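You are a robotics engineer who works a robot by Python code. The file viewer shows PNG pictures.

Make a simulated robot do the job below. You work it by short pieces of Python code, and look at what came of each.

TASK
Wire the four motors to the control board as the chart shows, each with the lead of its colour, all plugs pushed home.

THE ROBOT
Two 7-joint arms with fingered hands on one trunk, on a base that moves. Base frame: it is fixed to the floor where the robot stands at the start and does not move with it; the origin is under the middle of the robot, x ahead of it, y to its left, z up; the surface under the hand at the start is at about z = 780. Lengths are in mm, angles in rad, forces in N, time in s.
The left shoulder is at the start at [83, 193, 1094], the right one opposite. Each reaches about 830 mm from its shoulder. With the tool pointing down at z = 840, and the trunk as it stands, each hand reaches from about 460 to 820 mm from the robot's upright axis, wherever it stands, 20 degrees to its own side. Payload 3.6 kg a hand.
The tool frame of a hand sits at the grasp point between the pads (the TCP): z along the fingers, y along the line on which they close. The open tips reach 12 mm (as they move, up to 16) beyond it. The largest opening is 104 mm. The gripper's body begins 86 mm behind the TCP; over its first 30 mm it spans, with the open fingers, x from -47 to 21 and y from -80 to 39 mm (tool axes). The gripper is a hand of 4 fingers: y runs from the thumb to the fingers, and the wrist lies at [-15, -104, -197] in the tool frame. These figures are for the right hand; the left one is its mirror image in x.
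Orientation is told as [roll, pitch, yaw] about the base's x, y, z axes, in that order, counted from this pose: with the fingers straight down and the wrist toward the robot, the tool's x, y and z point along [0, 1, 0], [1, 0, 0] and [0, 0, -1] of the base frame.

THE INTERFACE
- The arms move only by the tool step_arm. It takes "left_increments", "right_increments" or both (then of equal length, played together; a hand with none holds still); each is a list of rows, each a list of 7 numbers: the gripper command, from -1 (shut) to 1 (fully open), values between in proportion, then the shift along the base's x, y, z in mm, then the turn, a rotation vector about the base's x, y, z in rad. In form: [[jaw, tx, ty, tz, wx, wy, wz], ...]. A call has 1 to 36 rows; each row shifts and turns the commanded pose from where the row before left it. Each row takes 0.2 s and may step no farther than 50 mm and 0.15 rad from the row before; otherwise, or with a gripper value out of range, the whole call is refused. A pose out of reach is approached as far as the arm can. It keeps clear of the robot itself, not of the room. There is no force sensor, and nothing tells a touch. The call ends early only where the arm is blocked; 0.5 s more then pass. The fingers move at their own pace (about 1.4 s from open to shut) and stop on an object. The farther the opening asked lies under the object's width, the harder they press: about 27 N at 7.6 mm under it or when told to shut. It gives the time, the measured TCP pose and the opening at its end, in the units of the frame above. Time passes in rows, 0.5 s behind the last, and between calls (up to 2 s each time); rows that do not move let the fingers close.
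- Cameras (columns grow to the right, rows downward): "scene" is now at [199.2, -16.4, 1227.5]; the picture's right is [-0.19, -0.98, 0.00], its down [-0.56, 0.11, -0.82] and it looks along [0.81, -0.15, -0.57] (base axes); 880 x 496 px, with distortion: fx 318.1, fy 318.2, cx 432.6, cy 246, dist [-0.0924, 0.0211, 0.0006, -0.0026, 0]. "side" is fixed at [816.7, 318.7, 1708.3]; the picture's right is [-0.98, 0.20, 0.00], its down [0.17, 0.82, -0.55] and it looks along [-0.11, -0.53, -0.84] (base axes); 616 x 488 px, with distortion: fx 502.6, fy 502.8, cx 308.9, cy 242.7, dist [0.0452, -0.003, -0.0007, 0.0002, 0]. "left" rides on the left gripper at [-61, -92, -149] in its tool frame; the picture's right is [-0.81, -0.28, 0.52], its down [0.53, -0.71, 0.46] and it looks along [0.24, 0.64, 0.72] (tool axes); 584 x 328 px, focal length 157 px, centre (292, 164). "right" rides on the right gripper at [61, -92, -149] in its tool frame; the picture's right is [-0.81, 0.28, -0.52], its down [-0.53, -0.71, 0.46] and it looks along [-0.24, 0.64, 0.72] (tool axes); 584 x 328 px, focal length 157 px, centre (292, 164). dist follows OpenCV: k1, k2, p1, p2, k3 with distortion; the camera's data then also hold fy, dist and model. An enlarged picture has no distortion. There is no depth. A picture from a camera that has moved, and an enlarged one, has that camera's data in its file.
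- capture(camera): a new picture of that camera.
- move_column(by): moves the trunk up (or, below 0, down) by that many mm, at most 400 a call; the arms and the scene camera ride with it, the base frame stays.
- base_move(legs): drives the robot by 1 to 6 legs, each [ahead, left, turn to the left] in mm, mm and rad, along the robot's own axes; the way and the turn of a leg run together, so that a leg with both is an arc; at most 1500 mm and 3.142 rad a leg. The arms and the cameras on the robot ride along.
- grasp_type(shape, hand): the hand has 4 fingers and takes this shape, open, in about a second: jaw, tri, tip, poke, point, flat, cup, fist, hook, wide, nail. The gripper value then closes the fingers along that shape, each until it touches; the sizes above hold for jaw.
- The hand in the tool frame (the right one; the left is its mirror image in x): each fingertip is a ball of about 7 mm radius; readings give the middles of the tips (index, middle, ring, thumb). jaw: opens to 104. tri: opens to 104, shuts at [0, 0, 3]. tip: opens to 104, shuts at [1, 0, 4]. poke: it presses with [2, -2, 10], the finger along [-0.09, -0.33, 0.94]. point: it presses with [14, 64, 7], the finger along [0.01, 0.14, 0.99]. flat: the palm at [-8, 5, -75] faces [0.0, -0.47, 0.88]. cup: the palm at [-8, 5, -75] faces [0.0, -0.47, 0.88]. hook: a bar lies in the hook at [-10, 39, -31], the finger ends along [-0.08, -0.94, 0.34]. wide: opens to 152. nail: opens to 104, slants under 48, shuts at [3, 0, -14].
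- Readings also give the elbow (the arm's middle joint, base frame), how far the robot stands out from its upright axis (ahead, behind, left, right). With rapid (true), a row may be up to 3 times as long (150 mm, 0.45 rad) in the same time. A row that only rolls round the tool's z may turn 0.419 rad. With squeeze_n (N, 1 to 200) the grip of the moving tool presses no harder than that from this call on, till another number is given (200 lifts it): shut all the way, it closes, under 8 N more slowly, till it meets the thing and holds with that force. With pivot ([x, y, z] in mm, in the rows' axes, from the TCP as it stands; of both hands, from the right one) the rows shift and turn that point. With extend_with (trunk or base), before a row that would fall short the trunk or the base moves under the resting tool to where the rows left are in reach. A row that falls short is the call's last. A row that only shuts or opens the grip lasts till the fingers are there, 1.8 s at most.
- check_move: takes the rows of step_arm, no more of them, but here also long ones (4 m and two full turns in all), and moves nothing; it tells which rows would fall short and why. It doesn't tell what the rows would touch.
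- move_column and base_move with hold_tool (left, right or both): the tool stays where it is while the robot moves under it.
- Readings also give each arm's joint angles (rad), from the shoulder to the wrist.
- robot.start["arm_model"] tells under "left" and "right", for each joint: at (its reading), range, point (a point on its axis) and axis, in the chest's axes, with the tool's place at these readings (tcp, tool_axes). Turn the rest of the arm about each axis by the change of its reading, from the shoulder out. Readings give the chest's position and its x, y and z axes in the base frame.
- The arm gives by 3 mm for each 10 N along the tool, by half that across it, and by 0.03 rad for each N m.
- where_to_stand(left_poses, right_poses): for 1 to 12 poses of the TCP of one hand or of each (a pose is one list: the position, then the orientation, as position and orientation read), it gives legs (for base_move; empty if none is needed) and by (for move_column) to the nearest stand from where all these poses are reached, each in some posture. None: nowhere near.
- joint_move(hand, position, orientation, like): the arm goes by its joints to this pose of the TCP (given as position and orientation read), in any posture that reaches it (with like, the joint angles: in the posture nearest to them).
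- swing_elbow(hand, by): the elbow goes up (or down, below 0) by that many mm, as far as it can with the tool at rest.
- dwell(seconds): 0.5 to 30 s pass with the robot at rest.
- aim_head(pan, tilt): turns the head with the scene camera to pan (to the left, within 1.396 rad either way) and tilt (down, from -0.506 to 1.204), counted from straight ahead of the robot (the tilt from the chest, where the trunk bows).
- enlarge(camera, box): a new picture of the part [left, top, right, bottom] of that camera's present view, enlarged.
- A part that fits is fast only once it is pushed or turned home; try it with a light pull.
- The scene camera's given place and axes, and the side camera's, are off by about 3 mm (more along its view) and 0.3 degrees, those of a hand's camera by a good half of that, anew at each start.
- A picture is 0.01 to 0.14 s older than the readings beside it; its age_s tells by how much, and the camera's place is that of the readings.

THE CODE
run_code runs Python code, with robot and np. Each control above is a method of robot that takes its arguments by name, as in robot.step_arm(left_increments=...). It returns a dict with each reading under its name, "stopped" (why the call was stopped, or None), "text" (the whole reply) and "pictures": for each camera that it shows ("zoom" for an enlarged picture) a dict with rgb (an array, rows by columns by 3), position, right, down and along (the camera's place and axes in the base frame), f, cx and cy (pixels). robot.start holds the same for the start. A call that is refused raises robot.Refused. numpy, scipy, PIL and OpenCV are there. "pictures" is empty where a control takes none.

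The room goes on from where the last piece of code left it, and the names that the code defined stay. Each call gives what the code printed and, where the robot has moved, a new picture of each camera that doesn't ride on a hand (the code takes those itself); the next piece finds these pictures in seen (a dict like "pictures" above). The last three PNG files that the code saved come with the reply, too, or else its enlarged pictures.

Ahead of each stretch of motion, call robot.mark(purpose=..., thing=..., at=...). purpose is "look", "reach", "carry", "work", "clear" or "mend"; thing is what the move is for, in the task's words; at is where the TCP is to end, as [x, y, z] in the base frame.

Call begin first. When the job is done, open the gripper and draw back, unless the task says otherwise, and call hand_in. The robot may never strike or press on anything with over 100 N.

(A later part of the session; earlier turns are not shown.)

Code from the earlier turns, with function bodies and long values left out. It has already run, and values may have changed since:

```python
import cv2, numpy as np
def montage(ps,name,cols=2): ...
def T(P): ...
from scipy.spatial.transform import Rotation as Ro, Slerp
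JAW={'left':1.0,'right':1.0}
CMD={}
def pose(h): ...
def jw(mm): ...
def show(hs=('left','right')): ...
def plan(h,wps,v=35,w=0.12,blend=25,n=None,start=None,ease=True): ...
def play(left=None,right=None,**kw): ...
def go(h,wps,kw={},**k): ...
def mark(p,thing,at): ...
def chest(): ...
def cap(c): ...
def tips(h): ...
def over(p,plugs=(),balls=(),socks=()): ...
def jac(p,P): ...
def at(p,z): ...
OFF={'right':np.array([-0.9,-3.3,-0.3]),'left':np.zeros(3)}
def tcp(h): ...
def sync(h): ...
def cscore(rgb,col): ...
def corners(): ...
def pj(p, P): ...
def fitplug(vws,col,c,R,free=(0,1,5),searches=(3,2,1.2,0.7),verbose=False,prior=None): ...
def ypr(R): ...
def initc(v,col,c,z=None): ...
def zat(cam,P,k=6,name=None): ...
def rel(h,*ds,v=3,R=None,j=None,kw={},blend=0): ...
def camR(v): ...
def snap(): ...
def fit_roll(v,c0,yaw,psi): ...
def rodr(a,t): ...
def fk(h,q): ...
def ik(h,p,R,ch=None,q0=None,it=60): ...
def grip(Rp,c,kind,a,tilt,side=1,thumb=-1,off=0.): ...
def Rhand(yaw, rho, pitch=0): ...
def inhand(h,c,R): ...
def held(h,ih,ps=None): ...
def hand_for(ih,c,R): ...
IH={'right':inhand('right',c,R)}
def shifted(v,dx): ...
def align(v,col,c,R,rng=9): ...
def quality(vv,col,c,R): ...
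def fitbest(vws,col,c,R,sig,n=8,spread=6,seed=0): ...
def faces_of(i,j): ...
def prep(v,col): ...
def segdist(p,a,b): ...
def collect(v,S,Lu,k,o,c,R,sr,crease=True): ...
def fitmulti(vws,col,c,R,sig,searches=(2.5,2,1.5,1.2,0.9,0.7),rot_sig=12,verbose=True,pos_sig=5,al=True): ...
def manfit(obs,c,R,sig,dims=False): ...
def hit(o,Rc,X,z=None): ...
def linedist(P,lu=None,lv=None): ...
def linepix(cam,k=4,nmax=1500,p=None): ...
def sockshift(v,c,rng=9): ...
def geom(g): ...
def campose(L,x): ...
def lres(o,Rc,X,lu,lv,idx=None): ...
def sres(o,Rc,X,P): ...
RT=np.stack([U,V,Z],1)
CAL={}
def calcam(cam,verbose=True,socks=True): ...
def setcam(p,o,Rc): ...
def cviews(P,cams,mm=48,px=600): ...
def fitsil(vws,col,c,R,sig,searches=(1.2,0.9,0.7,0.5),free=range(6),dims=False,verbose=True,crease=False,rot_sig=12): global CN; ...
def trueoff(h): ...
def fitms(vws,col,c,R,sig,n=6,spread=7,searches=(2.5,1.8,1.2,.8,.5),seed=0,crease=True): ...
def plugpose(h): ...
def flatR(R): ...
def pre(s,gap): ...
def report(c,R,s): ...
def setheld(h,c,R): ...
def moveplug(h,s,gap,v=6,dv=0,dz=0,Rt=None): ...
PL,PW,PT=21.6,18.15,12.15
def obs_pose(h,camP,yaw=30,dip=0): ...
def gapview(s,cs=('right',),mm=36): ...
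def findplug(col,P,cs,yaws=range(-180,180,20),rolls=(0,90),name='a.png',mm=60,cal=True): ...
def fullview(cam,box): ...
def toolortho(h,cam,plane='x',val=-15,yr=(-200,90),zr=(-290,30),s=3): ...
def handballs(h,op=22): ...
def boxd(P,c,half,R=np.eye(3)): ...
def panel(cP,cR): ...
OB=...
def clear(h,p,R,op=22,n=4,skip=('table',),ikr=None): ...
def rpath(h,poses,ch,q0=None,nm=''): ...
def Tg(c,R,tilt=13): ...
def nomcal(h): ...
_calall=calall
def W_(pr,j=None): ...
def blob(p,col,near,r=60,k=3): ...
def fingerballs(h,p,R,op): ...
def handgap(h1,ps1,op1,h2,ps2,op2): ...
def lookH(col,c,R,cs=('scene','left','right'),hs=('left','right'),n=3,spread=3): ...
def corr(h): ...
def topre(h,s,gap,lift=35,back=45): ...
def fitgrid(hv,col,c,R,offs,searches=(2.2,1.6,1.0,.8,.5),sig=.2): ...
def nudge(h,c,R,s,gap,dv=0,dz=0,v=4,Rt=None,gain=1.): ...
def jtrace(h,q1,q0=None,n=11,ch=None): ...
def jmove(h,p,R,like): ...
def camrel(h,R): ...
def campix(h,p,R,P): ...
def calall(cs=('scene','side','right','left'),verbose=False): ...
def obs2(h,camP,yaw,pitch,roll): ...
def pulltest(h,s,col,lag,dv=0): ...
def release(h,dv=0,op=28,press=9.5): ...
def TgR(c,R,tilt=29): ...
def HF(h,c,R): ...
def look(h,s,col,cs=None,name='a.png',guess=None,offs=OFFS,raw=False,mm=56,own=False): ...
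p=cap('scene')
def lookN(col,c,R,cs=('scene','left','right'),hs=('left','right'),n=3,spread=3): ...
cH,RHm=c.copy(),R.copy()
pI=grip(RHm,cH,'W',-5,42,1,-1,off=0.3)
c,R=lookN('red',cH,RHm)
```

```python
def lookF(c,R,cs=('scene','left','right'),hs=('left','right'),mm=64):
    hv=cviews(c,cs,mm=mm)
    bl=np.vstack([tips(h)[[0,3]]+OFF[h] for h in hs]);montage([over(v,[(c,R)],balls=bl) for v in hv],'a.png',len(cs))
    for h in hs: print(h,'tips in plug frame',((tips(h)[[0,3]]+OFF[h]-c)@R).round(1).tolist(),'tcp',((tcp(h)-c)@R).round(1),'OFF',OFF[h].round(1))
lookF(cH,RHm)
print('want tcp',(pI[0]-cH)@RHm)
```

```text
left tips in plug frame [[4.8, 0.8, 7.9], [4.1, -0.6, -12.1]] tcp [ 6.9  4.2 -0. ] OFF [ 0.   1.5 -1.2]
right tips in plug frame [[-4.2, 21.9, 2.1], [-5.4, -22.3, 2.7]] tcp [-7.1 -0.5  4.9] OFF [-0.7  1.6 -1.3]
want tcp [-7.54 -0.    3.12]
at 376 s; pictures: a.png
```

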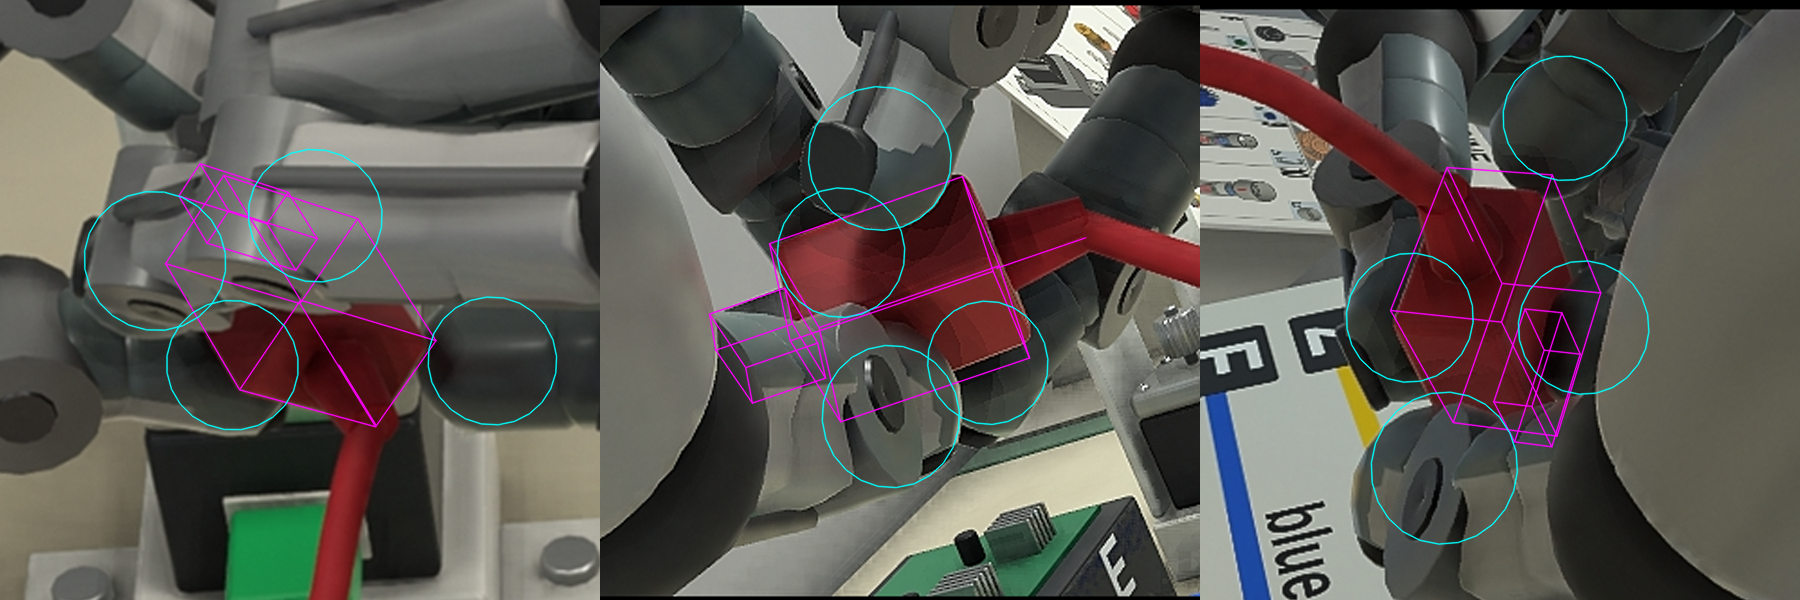

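```python
rel('right',RHm@np.array([-0.3,0,-2.2]),v=3)
nomcal('right');lookF(cH,RHm)
```

```text
left tips in plug frame [[4.7, 0.7, 7.9], [4.0, -0.7, -12.0]] tcp [6.8 4.1 0.1] OFF [ 0.   1.5 -1.2]
right tips in plug frame [[-5.9, 22.3, -1.4], [-7.1, -21.9, -0.8]] tcp [-8.8 -0.1  1.5] OFF [-0.7  1.6 -1.3]
at 376 s; pictures: scene, side, a.png
```

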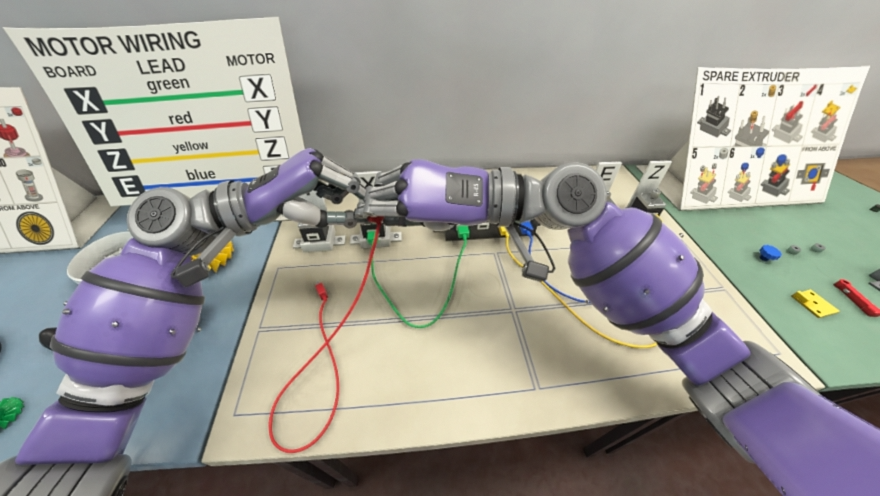

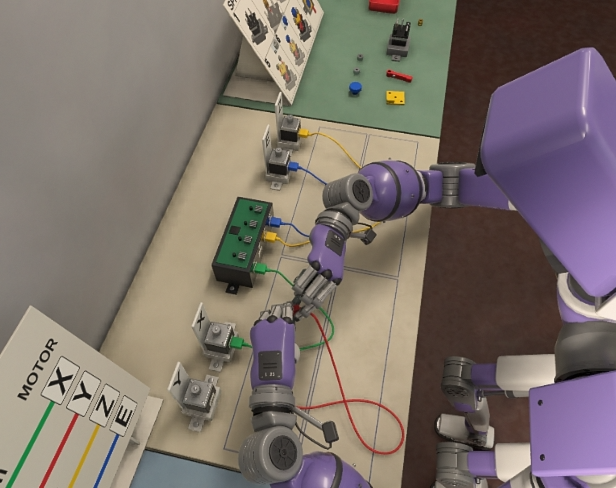

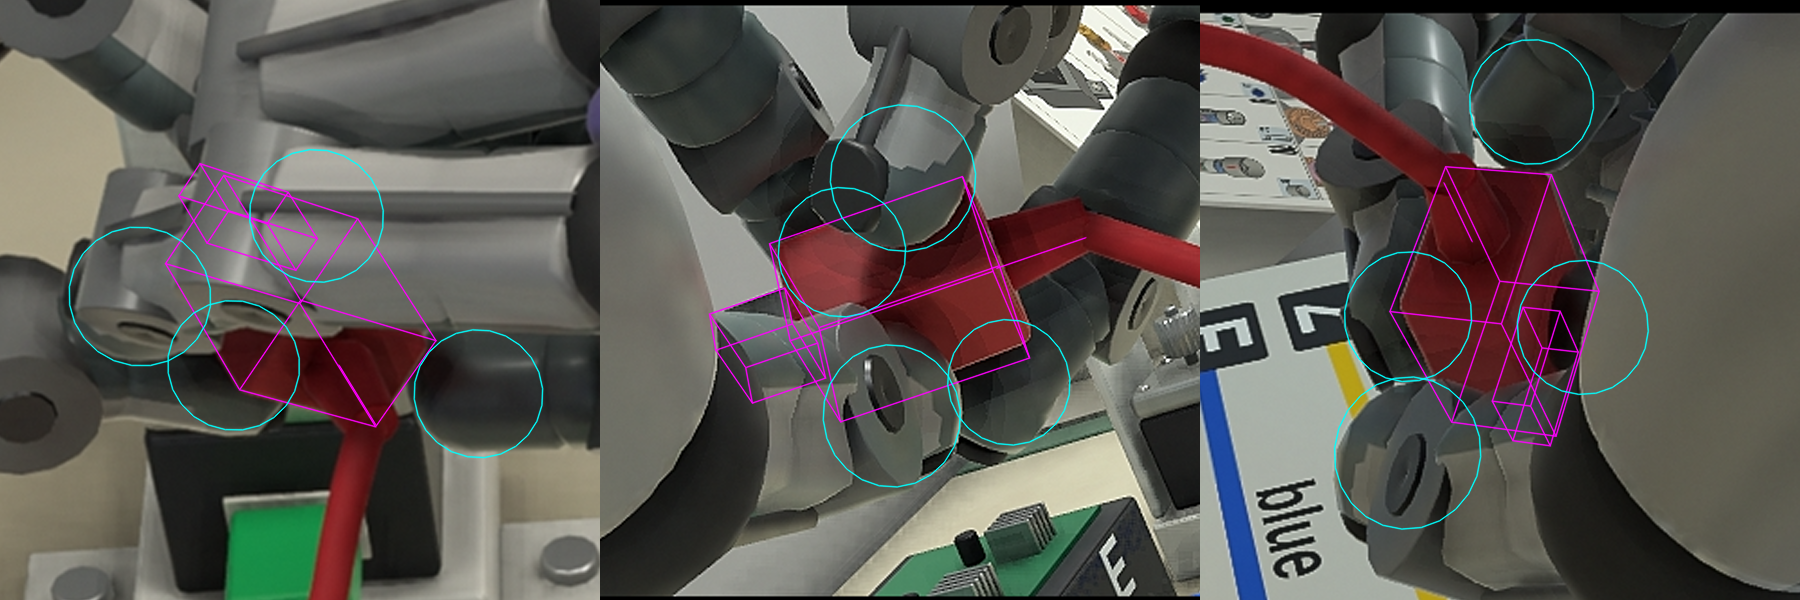

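```python
play(right=[[-1,0,0,0,0,0,0]],squeeze_n=200)
zl=(RT.T@CMD['left'][1])[:,2]
mark('clear','red lead plug',T(CMD['left'][0])-45*zl)
play(left=[[jw(24),0,0,0,0,0,0]])
rel('left',-45*zl,v=15)
c,R=lookN('red',cH,RHm,hs=('right',));print(c,ypr(R));show()
```

```text
73.5 [13.75 43.5  16.25] [721.88 284.17 956.92] [21.83 -1.9  36.89]
73.5 [13.75 43.5  16.25] [721.88 284.17 956.92] [21.83 -1.9  36.89]
73.5 [13.75 43.5  16.25] [721.88 284.17 956.92] [21.83 -1.9  36.89]
right tips in plug frame [[-6.7, 14.5, -2.2], [-5.9, -13.4, -1.3]] tcp [-8.6  0.6  1. ] OFF [-0.7  1.6 -1.3]
[721.88 284.17 956.92] [21.83 -1.9  36.89]
left T [723.56 324.28 986.6 ] rpy [-15.36 -54.95 -65.15] w 24.9 err [ 0.27 -1.36  0.43] [-0.08  0.3  -0.21] elbow [445.35 601.83 869.8 ] q [ 1.06  0.58 -0.16  1.8   2.04 -1.1  -0.81]
right T [714.65 279.32 959.1 ] rpy [-47.04 -39.94 116.59] w 13.1 err [ 0.66 -1.13 -0.91] [ 0.23 -0.18 -0.08] elbow [ 471.82 -105.29  884.9 ] q [ 1.18  0.58 -0.58  1.96  1.85 -0.79 -1.4 ]
base [215.25 242.86] 0.05 chest [ 282.41  244.33 1101.6 ] t 381.1
at 381 s; pictures: scene, side, a.png
```

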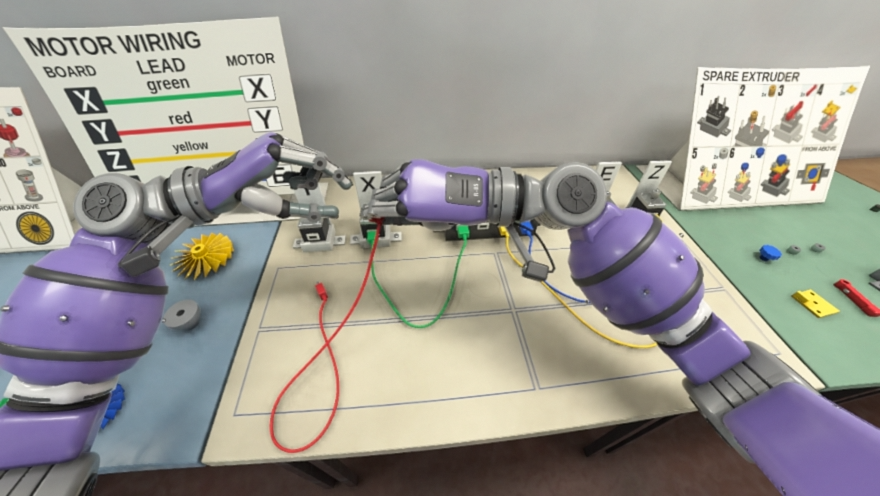

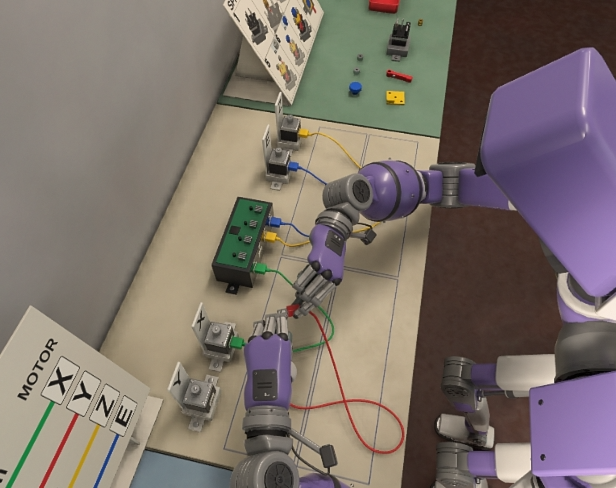

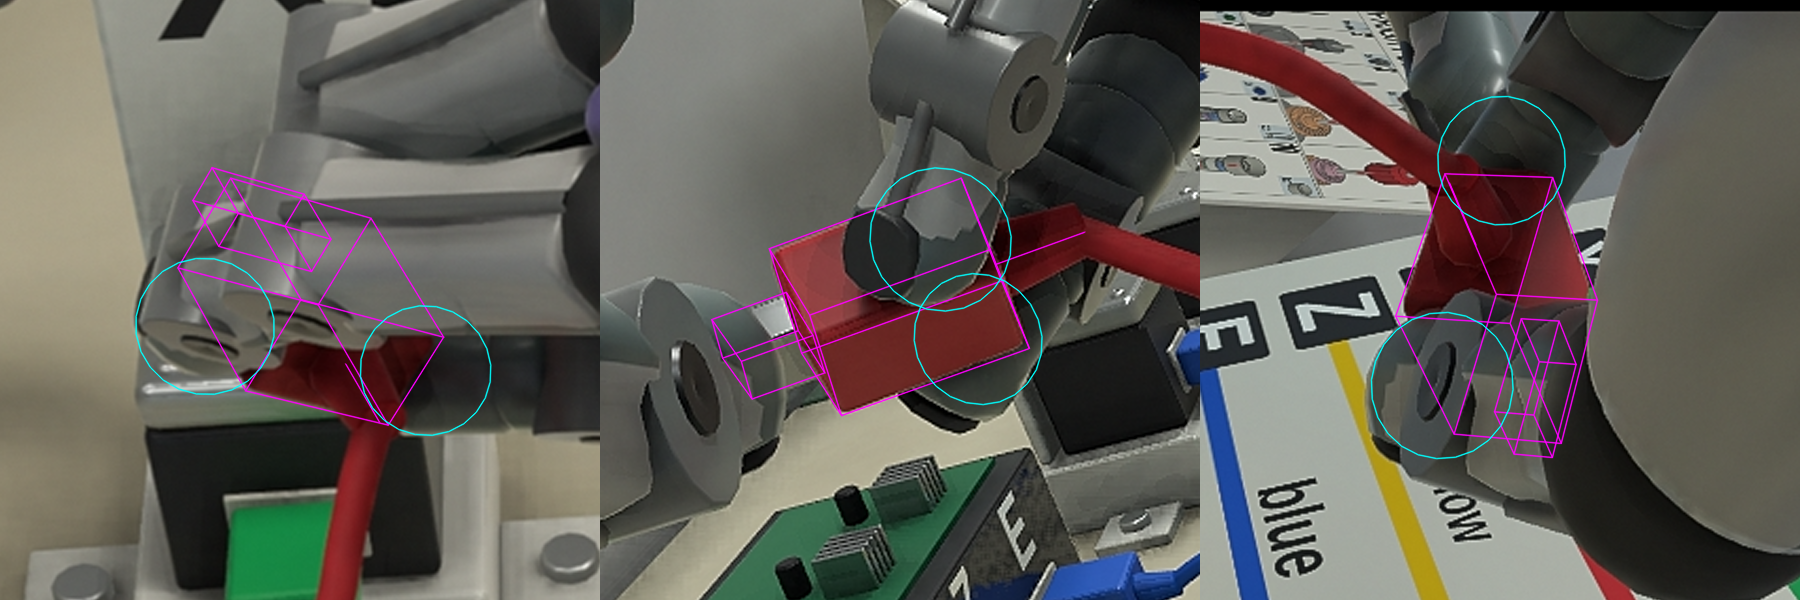

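```python
IH['right']=inhand('right',c-OFF['right'],R)
for s in('bX','bZ'):
    OB['pl'+s]=(pre(s,-8.2),np.array([PL/2,PW/2,PT/2]),np.eye(3))
    OB['cb'+s]=(pre(s,-8.2)+[-30,0,0],np.array([20,4,6]),np.eye(3))
for gap in(55,24,10,-8.5):
    ph=hand_for(IH['right'],pre('bY',gap),np.eye(3))
    for op in(18,26):
        P,r=fingerballs('right',*ph,op)
        print(gap,op,{k:round(float((boxd(P,*OB[k])-r).min()),1) for k in('plbX','plbZ','cbbX','cbbZ','board')})
wp=topre('right','bY',10);print([w[0] for w in wp])
ob=obs2('left',[695,400,890],25,-60,35);print(ob[0])
rpath('left',[(T(CMD['left'][0]),CMD['left'][1]),ob],chest())
```

```text
55 18 {'plbX': 52.6, 'plbZ': 51.4, 'cbbX': 19.5, 'cbbZ': 19.2, 'board': 71.4}
55 26 {'plbX': 52.0, 'plbZ': 50.3, 'cbbX': 17.0, 'cbbZ': 16.3, 'board': 71.2}
24 18 {'plbX': 23.3, 'plbZ': 22.5, 'cbbX': 1.4, 'cbbZ': 2.7, 'board': 40.4}
24 26 {'plbX': 21.9, 'plbZ': 20.5, 'cbbX': -1.2, 'cbbZ': -0.9, 'board': 40.2}
10 18 {'plbX': 11.8, 'plbZ': 11.6, 'cbbX': 1.0, 'cbbZ': 2.7, 'board': 26.4}
10 26 {'plbX': 9.3, 'plbZ': 8.6, 'cbbX': -1.8, 'cbbZ': -0.9, 'board': 26.2}
-8.5 18 {'plbX': 0.5, 'plbZ': 1.0, 'cbbX': 1.0, 'cbbZ': 2.7, 'board': 7.9}
-8.5 26 {'plbX': -2.0, 'plbZ': -2.7, 'cbbX': -1.8, 'cbbZ': -0.9, 'board': 7.7}
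[array([756.91, 104.29, 851.53]), array([787.91, 104.29, 816.53]), array([801.91, 104.29, 816.53])]
[794.57 243.85 899.51]
 0 [723. 326. 986.] err 0.0 marg 0.71 [ 1.05  0.5  -0.08  1.81  1.95 -1.18 -0.76] elb [449. 586. 859.] wr [ 694.  546. 1008.] [(158, 'motX'), (161, 'labY')]
 1 [795. 244. 900.] err 0.0 marg 0.8 [ 1.13  0.41 -0.4   1.72  1.63 -1.   -1.75] elb [473. 552. 857.] wr [718. 443. 967.] [(49, 'motX'), (78, 'labX')]
at 381 s; pictures: none, as the robot has not moved
```

```python
mark('carry','red lead plug to board socket Y',wp[-1][0])
wp=topre('right','bY',12,lift=45,back=40)
Rr=plan('right',wp,v=22,w=0.08,blend=20)
ob=obs2('left',[695,400,893],25,-60,35)
L=plan('left',[(*ob,None)],n=len(Rr)-3)
play(left=[[JAW['left'],0,0,0,0,0,0]]*3+L,right=Rr)
show()
c,R=look('right','bY','red',raw=True)
```

```text
left T [793.99 242.09 903.2 ] rpy [  56.44  -24.18 -115.8 ] w 24.9 err [-0.57 -1.77  0.69] [0.1  0.2  0.15] elbow [471.94 546.35 858.3 ] q [ 1.12  0.39 -0.38  1.72  1.61 -1.02 -1.73]
right T [799.58 102.59 816.5 ] rpy [-42.86  -3.04  92.42] w 13.1 err [-0.33 -1.7  -0.03] [-0.17 -0.21 -0.03] elbow [ 442.02 -169.91  923.5 ] q [ 1.18  0.85 -0.69  1.85  1.3  -0.81 -1.27]
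base [215.25 242.86] 0.05 chest [ 282.1  244.3 1103.2] t 384.7
left socket shift [-0.09 -0.09] 0.73
37.0 [25.25 11.75] [806.89 105.24 812.85] [ 1.72  2.08 -1.29]
37.0 [25.25 11.75] [806.88 105.26 812.86] [ 1.62  2.07 -1.29]
37.0 [25.25 11.75] [806.87 105.26 812.87] [ 1.6   2.08 -1.24]
tip - socket [-13.64   2.15  -3.4 ] yaw,pitch,roll [ 1.72  2.08 -1.29]
tcp [798.29 105.87 813.8 ] cmd-tcp [ 1.62 -1.58  2.73] OFF [-1.3   3.28 -2.7 ]
at 385 s; pictures: scene, side, a.png
```

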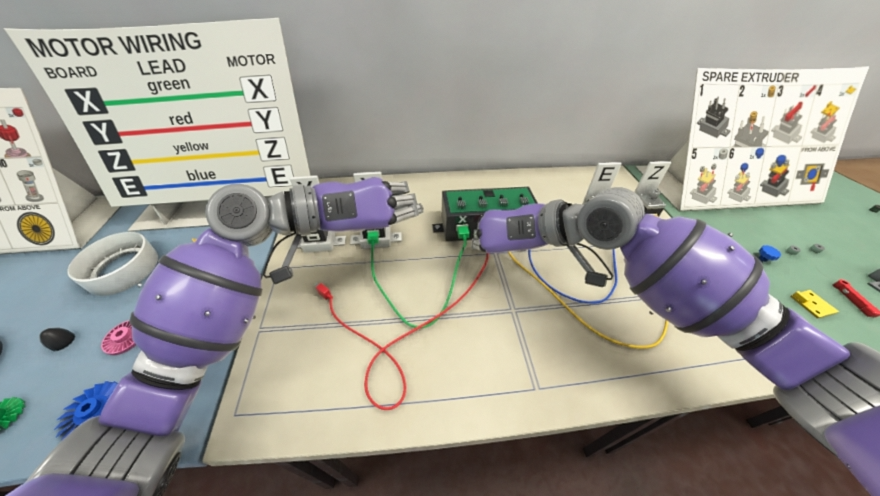

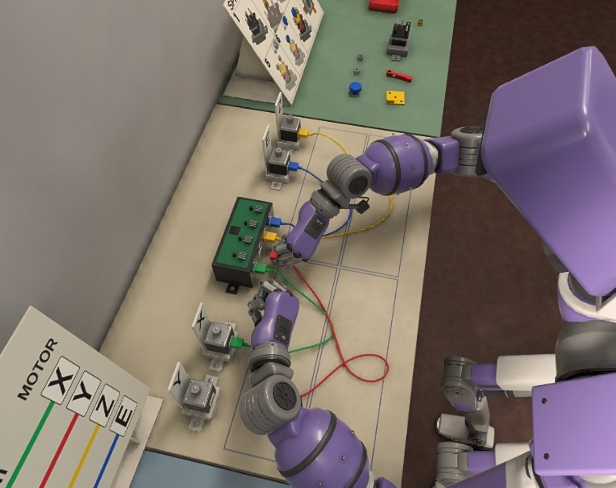

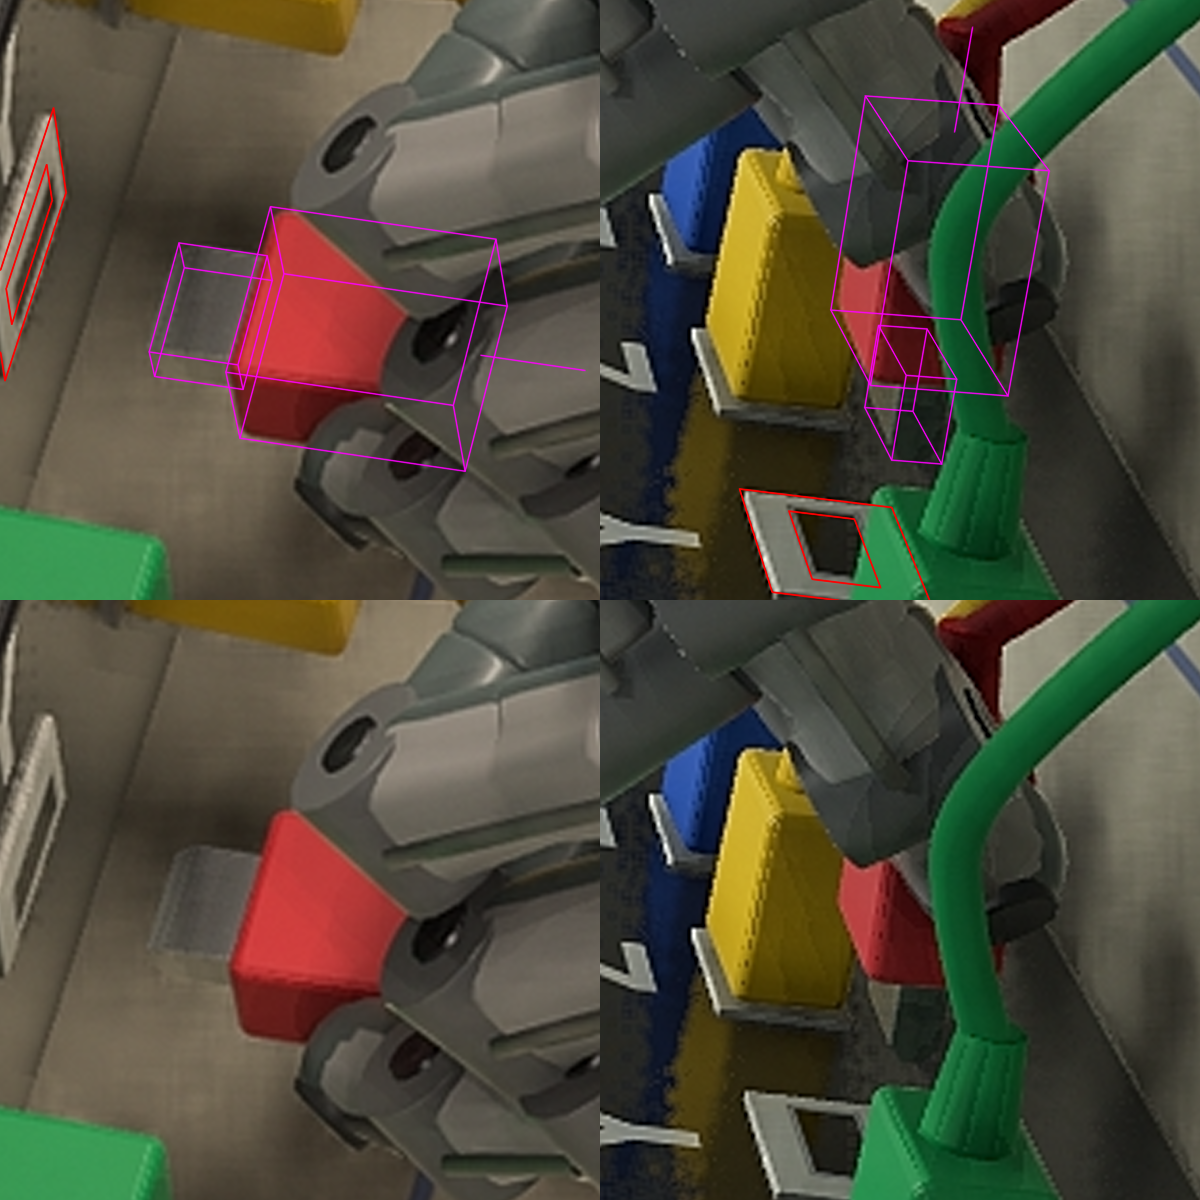

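```python
def nudge_rows(h,c,R,s,gap,dv=0,dz=0,v=4,Rt=None,gain=1.):
    Rt=flatR(R) if Rt is None else Rt;dR=Ro.from_rotvec(gain*Ro.from_matrix(Rt@R.T).as_rotvec()).as_matrix()
    p,Rh=CMD[h];p=T(p);r=tcp(h)-c;ct=pre(s,gap)+[0,dv,dz]
    IH[h]=inhand(h,c-OFF[h],R)
    return plan(h,[(p+(ct-c)+(dR@r-r),RT@dR@RT.T@Rh,None)],v=v,w=0.03)
Rr=nudge_rows('right',c,R,'bY',3.0)
L=plan('left',[(T(CMD['left'][0])+[0,0,45],None,None)],n=len(Rr))
play(left=L,right=Rr)
c,R=look('right','bY','red',raw=True)
```

```text
left socket shift [-0.09  0.09] 0.46
49.25 [24.   25.25] [818.45 103.86 815.72] [-0.56 -0.36 -0.38]
49.25 [24.   25.25] [818.45 103.86 815.72] [-0.56 -0.36 -0.38]
49.25 [24.   25.25] [818.45 103.86 815.72] [-0.56 -0.37 -0.33]
tip - socket [-2.06 -0.    0.29] yaw,pitch,roll [-0.56 -0.36 -0.38]
tcp [809.84 104.7  816.38] cmd-tcp [ 0.68 -1.74  2.55] OFF [-1.63  3.69 -2.52]
at 386 s; pictures: scene, side, a.png
```

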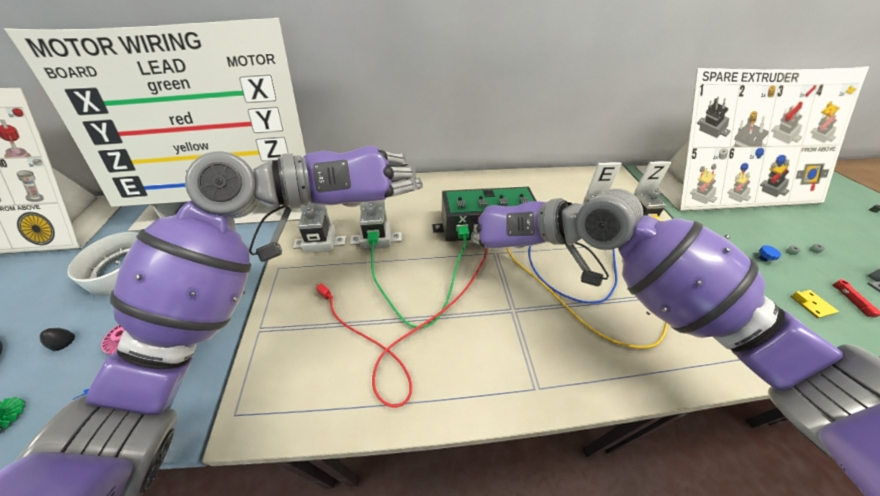

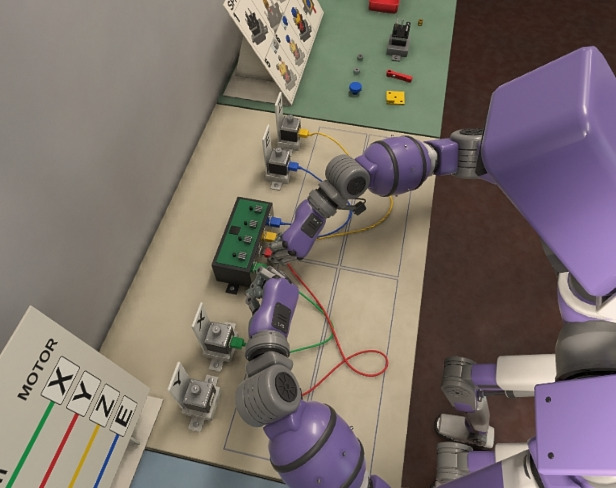

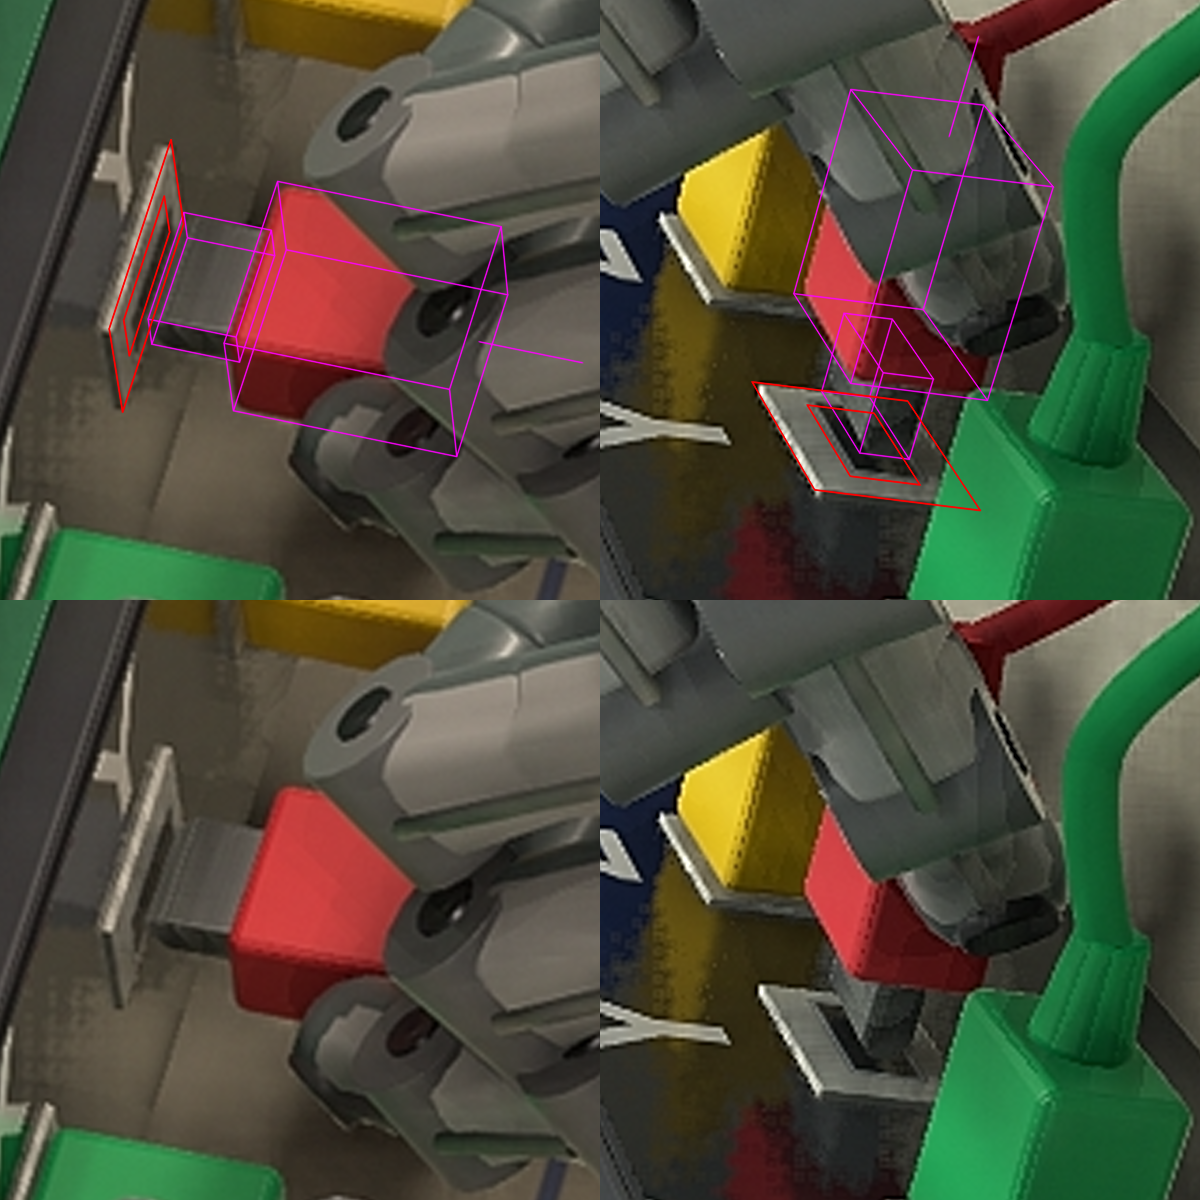

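```python
mark('work','red lead plug into board socket Y',tcp('right')+[10.5,0,0])
IH['right']=inhand('right',c-OFF['right'],R)
rel('right',[8,0,-0.3],v=2.5)
c,R=look('right','bY','red',raw=True,guess=(pre('bY',-2.5),np.eye(3)))
```

```text
left socket shift [-0.09  0.09] 0.34
46.5 [25.  21.5] [822.37 104.75 814.63] [-1.49 -3.56  0.56]
46.5 [25.  21.5] [822.37 104.75 814.63] [-1.47 -3.56  0.57]
46.5 [25.  21.5] [822.37 104.75 814.63] [-1.49 -3.56  0.57]
tip - socket [1.82 0.58 0.27] yaw,pitch,roll [-1.49 -3.56  0.56]
tcp [815.56 105.62 815.08] cmd-tcp [ 2.96 -2.66  3.55] OFF [-1.63  3.69 -2.52]
at 388 s; pictures: scene, side, a.png
```

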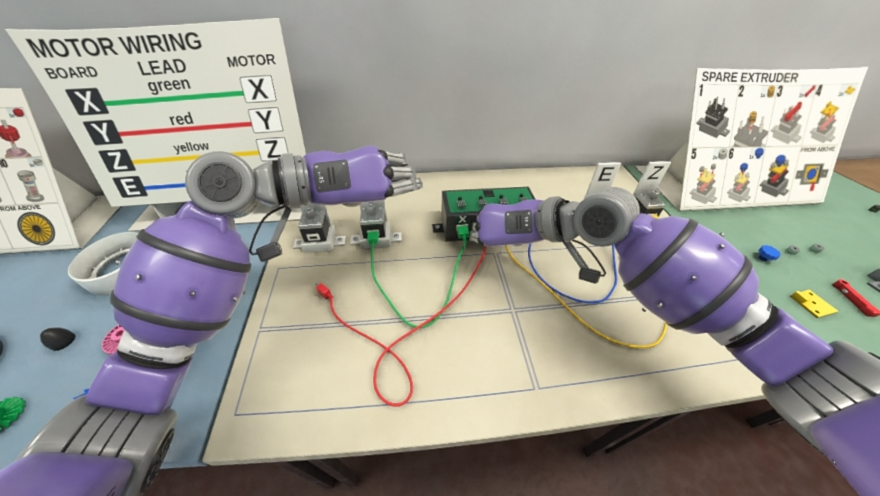

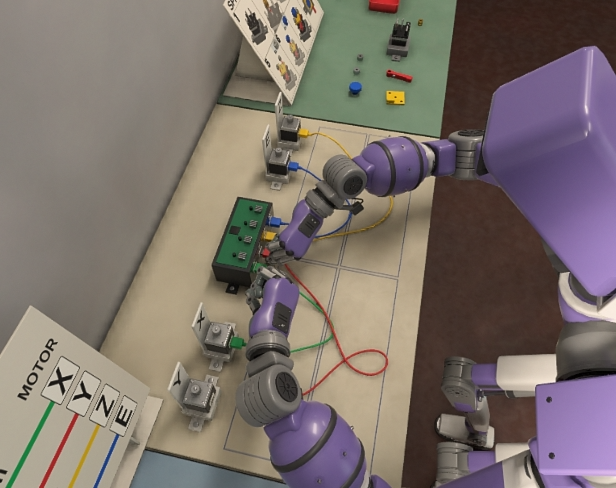

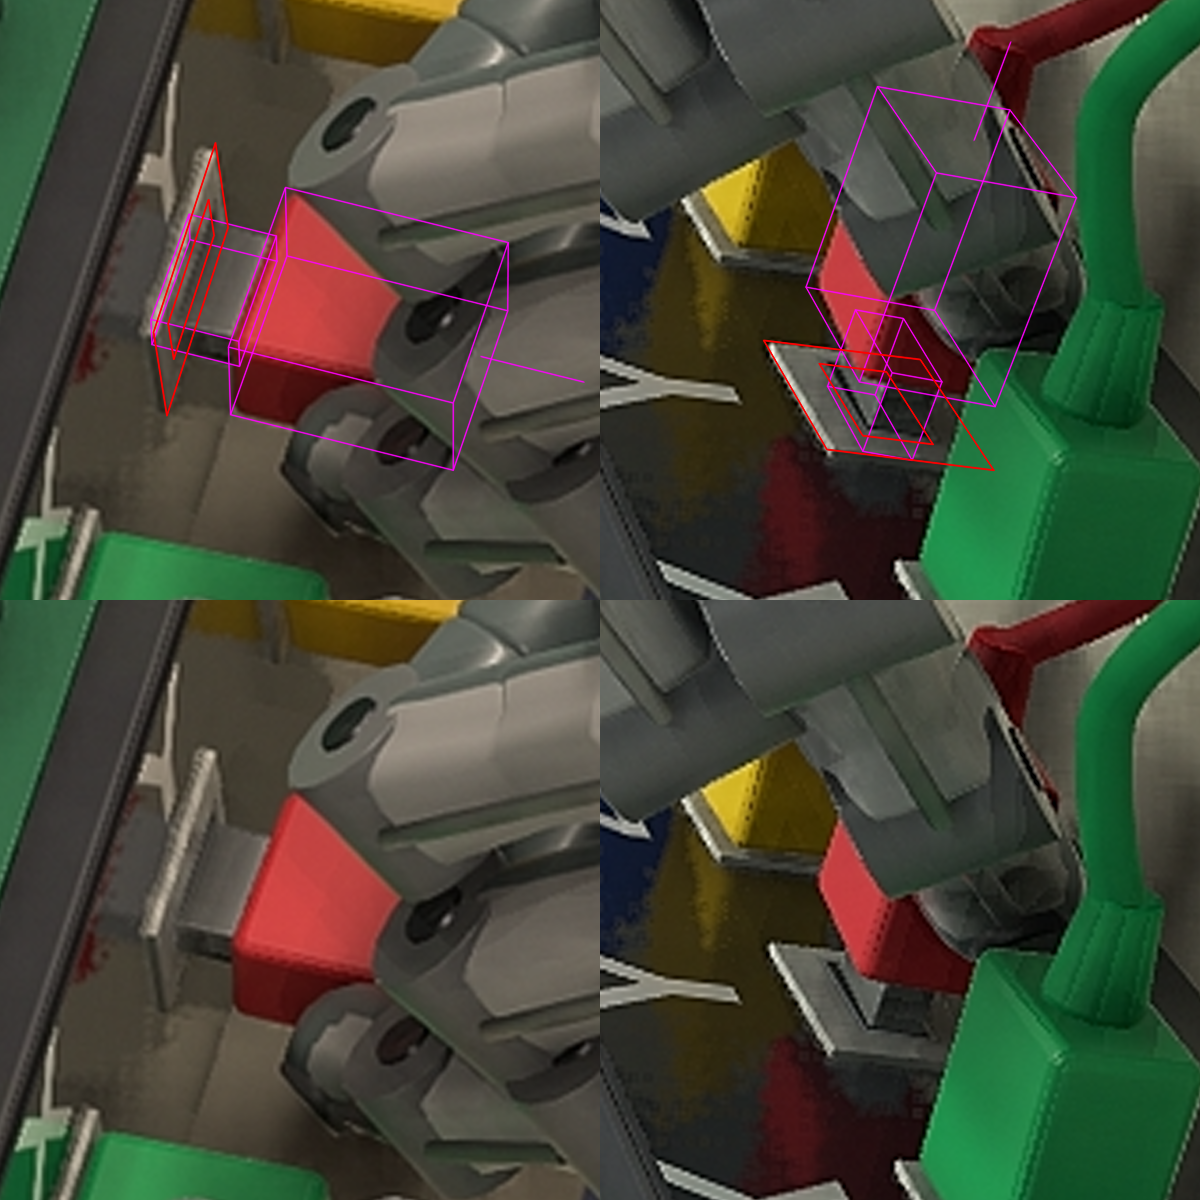

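```python
rel('right',[12.5,-2.0,1.2],v=2.5)
c,R=look('right','bY','red',raw=True,guess=(pre('bY',-8.1),np.eye(3)))
```

```text
left socket shift [-0.09  0.56] 0.51
47.25 [22.5  24.75] [828.12 104.74 815.6 ] [-3.58  1.14  0.82]
47.25 [22.5  24.75] [828.12 104.73 815.6 ] [-3.56  1.11  0.87]
47.25 [22.5  24.75] [828.12 104.73 815.6 ] [-3.56  1.1   0.87]
tip - socket [ 7.57 -0.14 -0.34] yaw,pitch,roll [-3.58  1.14  0.82]
tcp [822.93 105.08 815.58] cmd-tcp [ 8.1  -4.12  4.25] OFF [-1.63  3.69 -2.52]
at 389 s; pictures: scene, side, a.png
```

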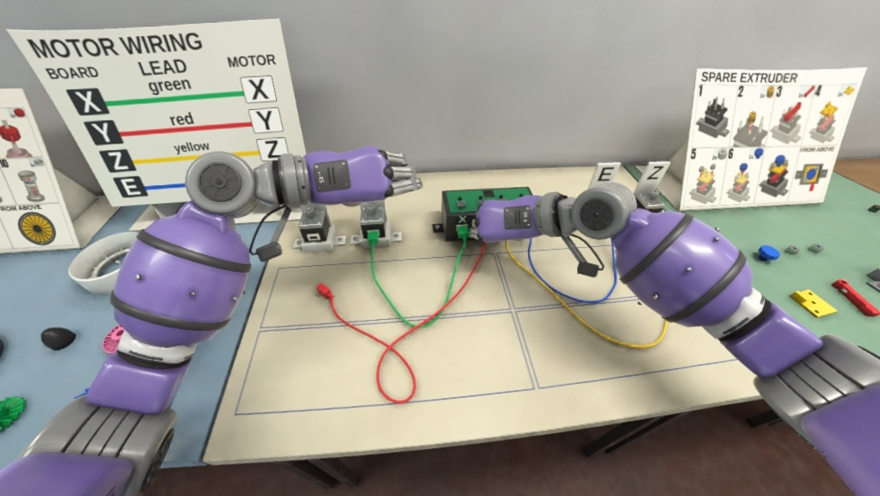

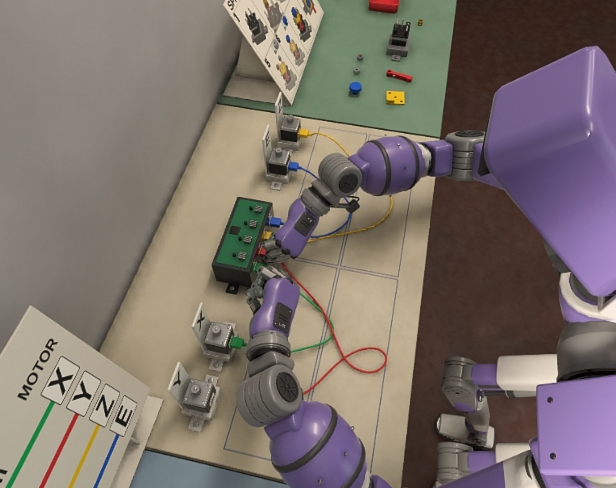

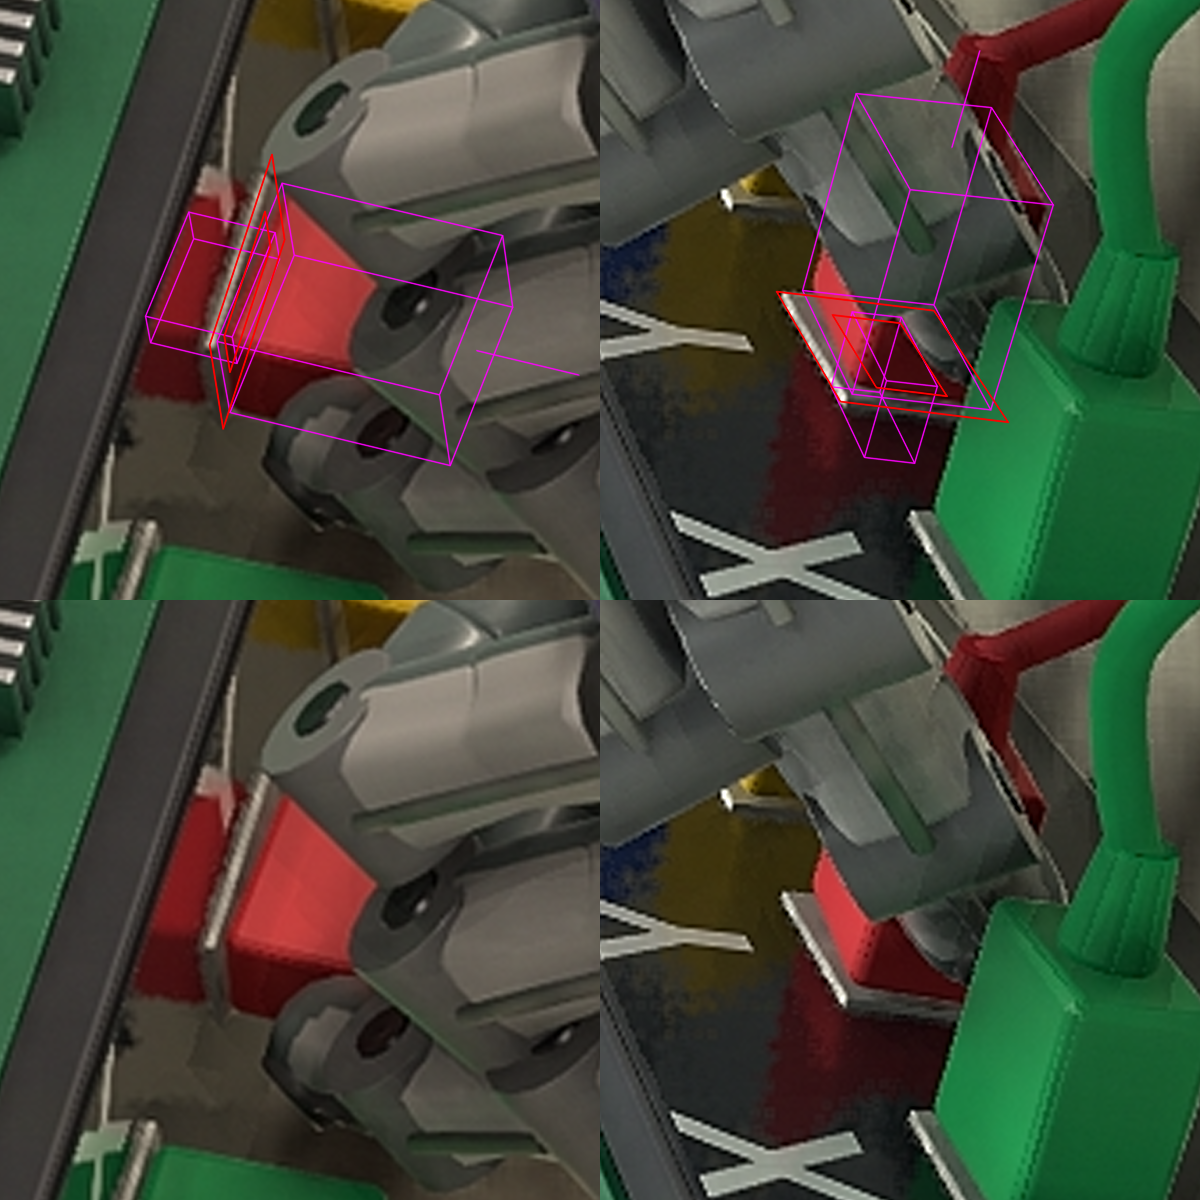

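```python
rel('right',[3,-2.2,0],v=2)
c,R=look('right','bY','red',raw=True,guess=(pre('bY',-8.1),np.eye(3)))
```

```text
left socket shift [-0.09  0.56] 0.47
44.75 [17.25 27.5 ] [828.5  103.55 815.17] [-3.25  0.59  2.8 ]
43.75 [17.25 26.5 ] [828.48 103.7  815.2 ] [-2.76  0.62  2.92]
43.75 [17.25 26.5 ] [828.48 103.72 815.2 ] [-2.73  0.58  3.04]
tip - socket [ 7.96 -1.21 -0.58] yaw,pitch,roll [-3.25  0.59  2.8 ]
tcp [823.77 104.91 816.58] cmd-tcp [10.25 -6.15  3.25] OFF [-1.63  3.69 -2.52]
at 390 s; pictures: scene, side, a.png
```

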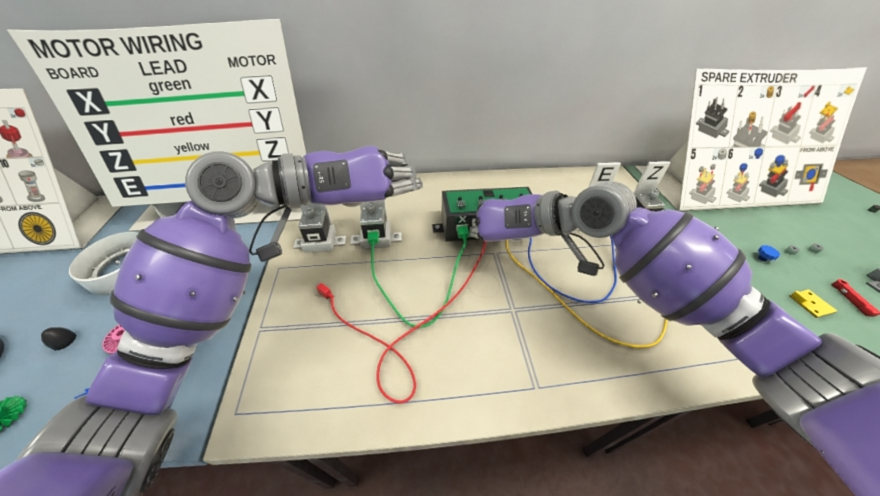

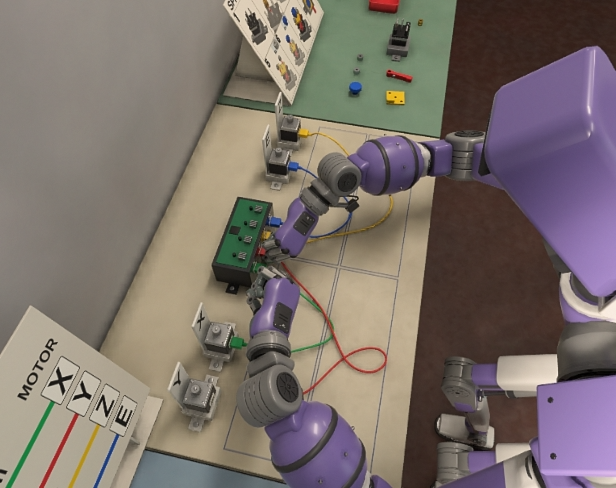

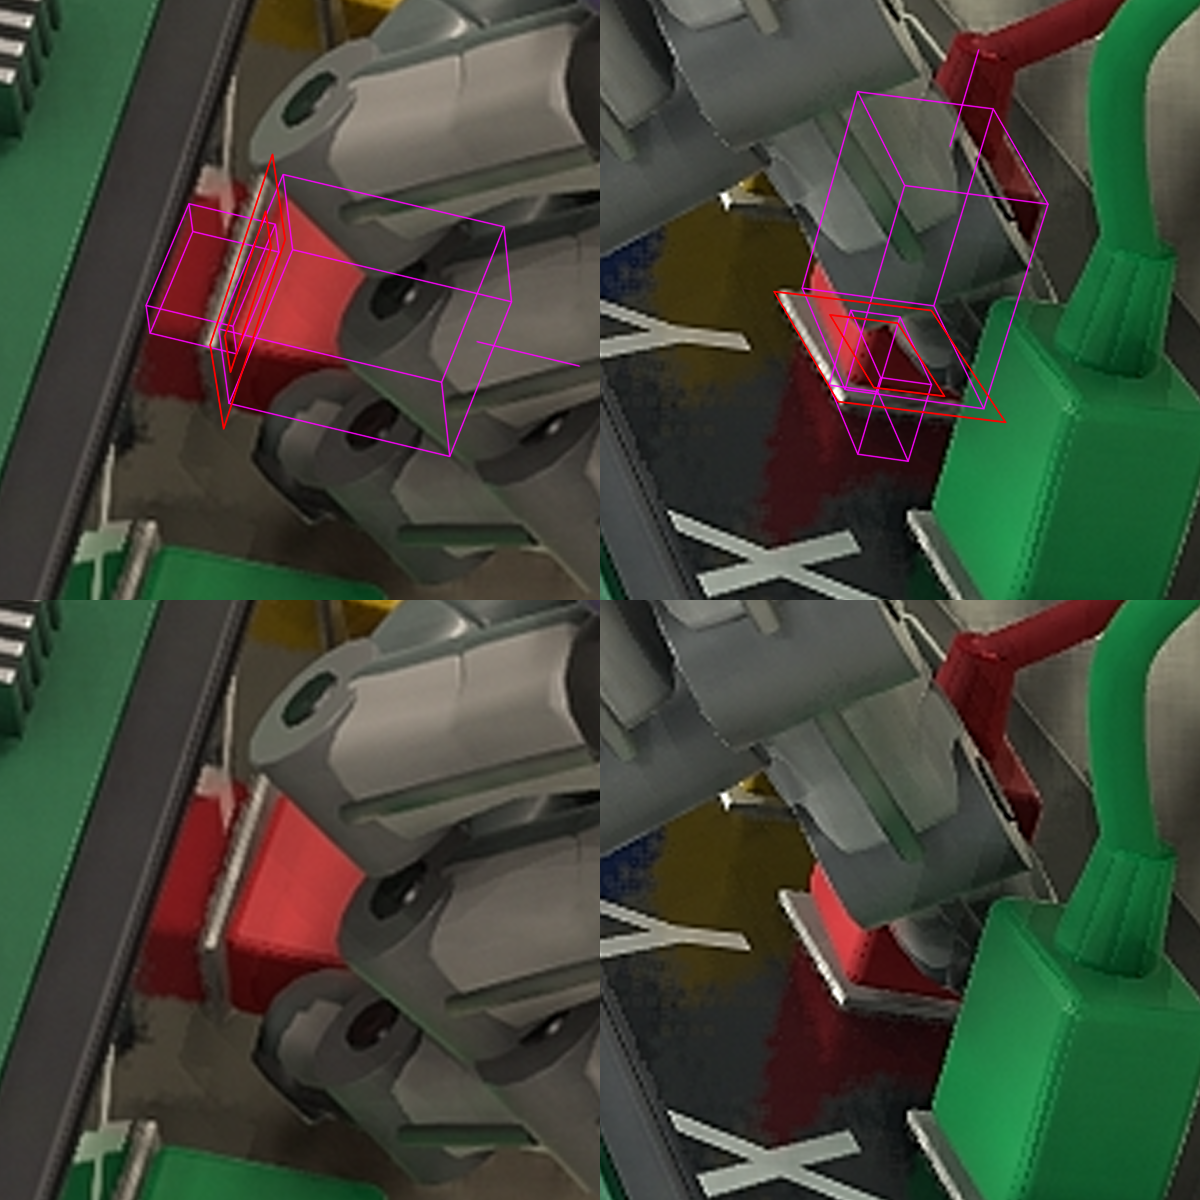

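```python
rel('right',[-14.5,3.6,-0.6],v=4)
c,R=look('right','bY','red',raw=True,guess=(pre('bY',-8.1),np.eye(3)))
```

```text
left socket shift [0.   0.47] 0.41
47.75 [26.   21.75] [828.7  104.03 815.69] [-0.57  0.14 -0.66]
47.75 [26.   21.75] [828.7  104.03 815.69] [-0.57  0.13 -0.64]
47.75 [26.   21.75] [828.7  104.03 815.69] [-0.57  0.13 -0.61]
tip - socket [8.19 0.17 0.09] yaw,pitch,roll [-0.57  0.14 -0.66]
tcp [821.79 104.68 816.08] cmd-tcp [-2.27 -2.32  3.15] OFF [-1.63  3.69 -2.52]
at 392 s; pictures: scene, side, a.png
```

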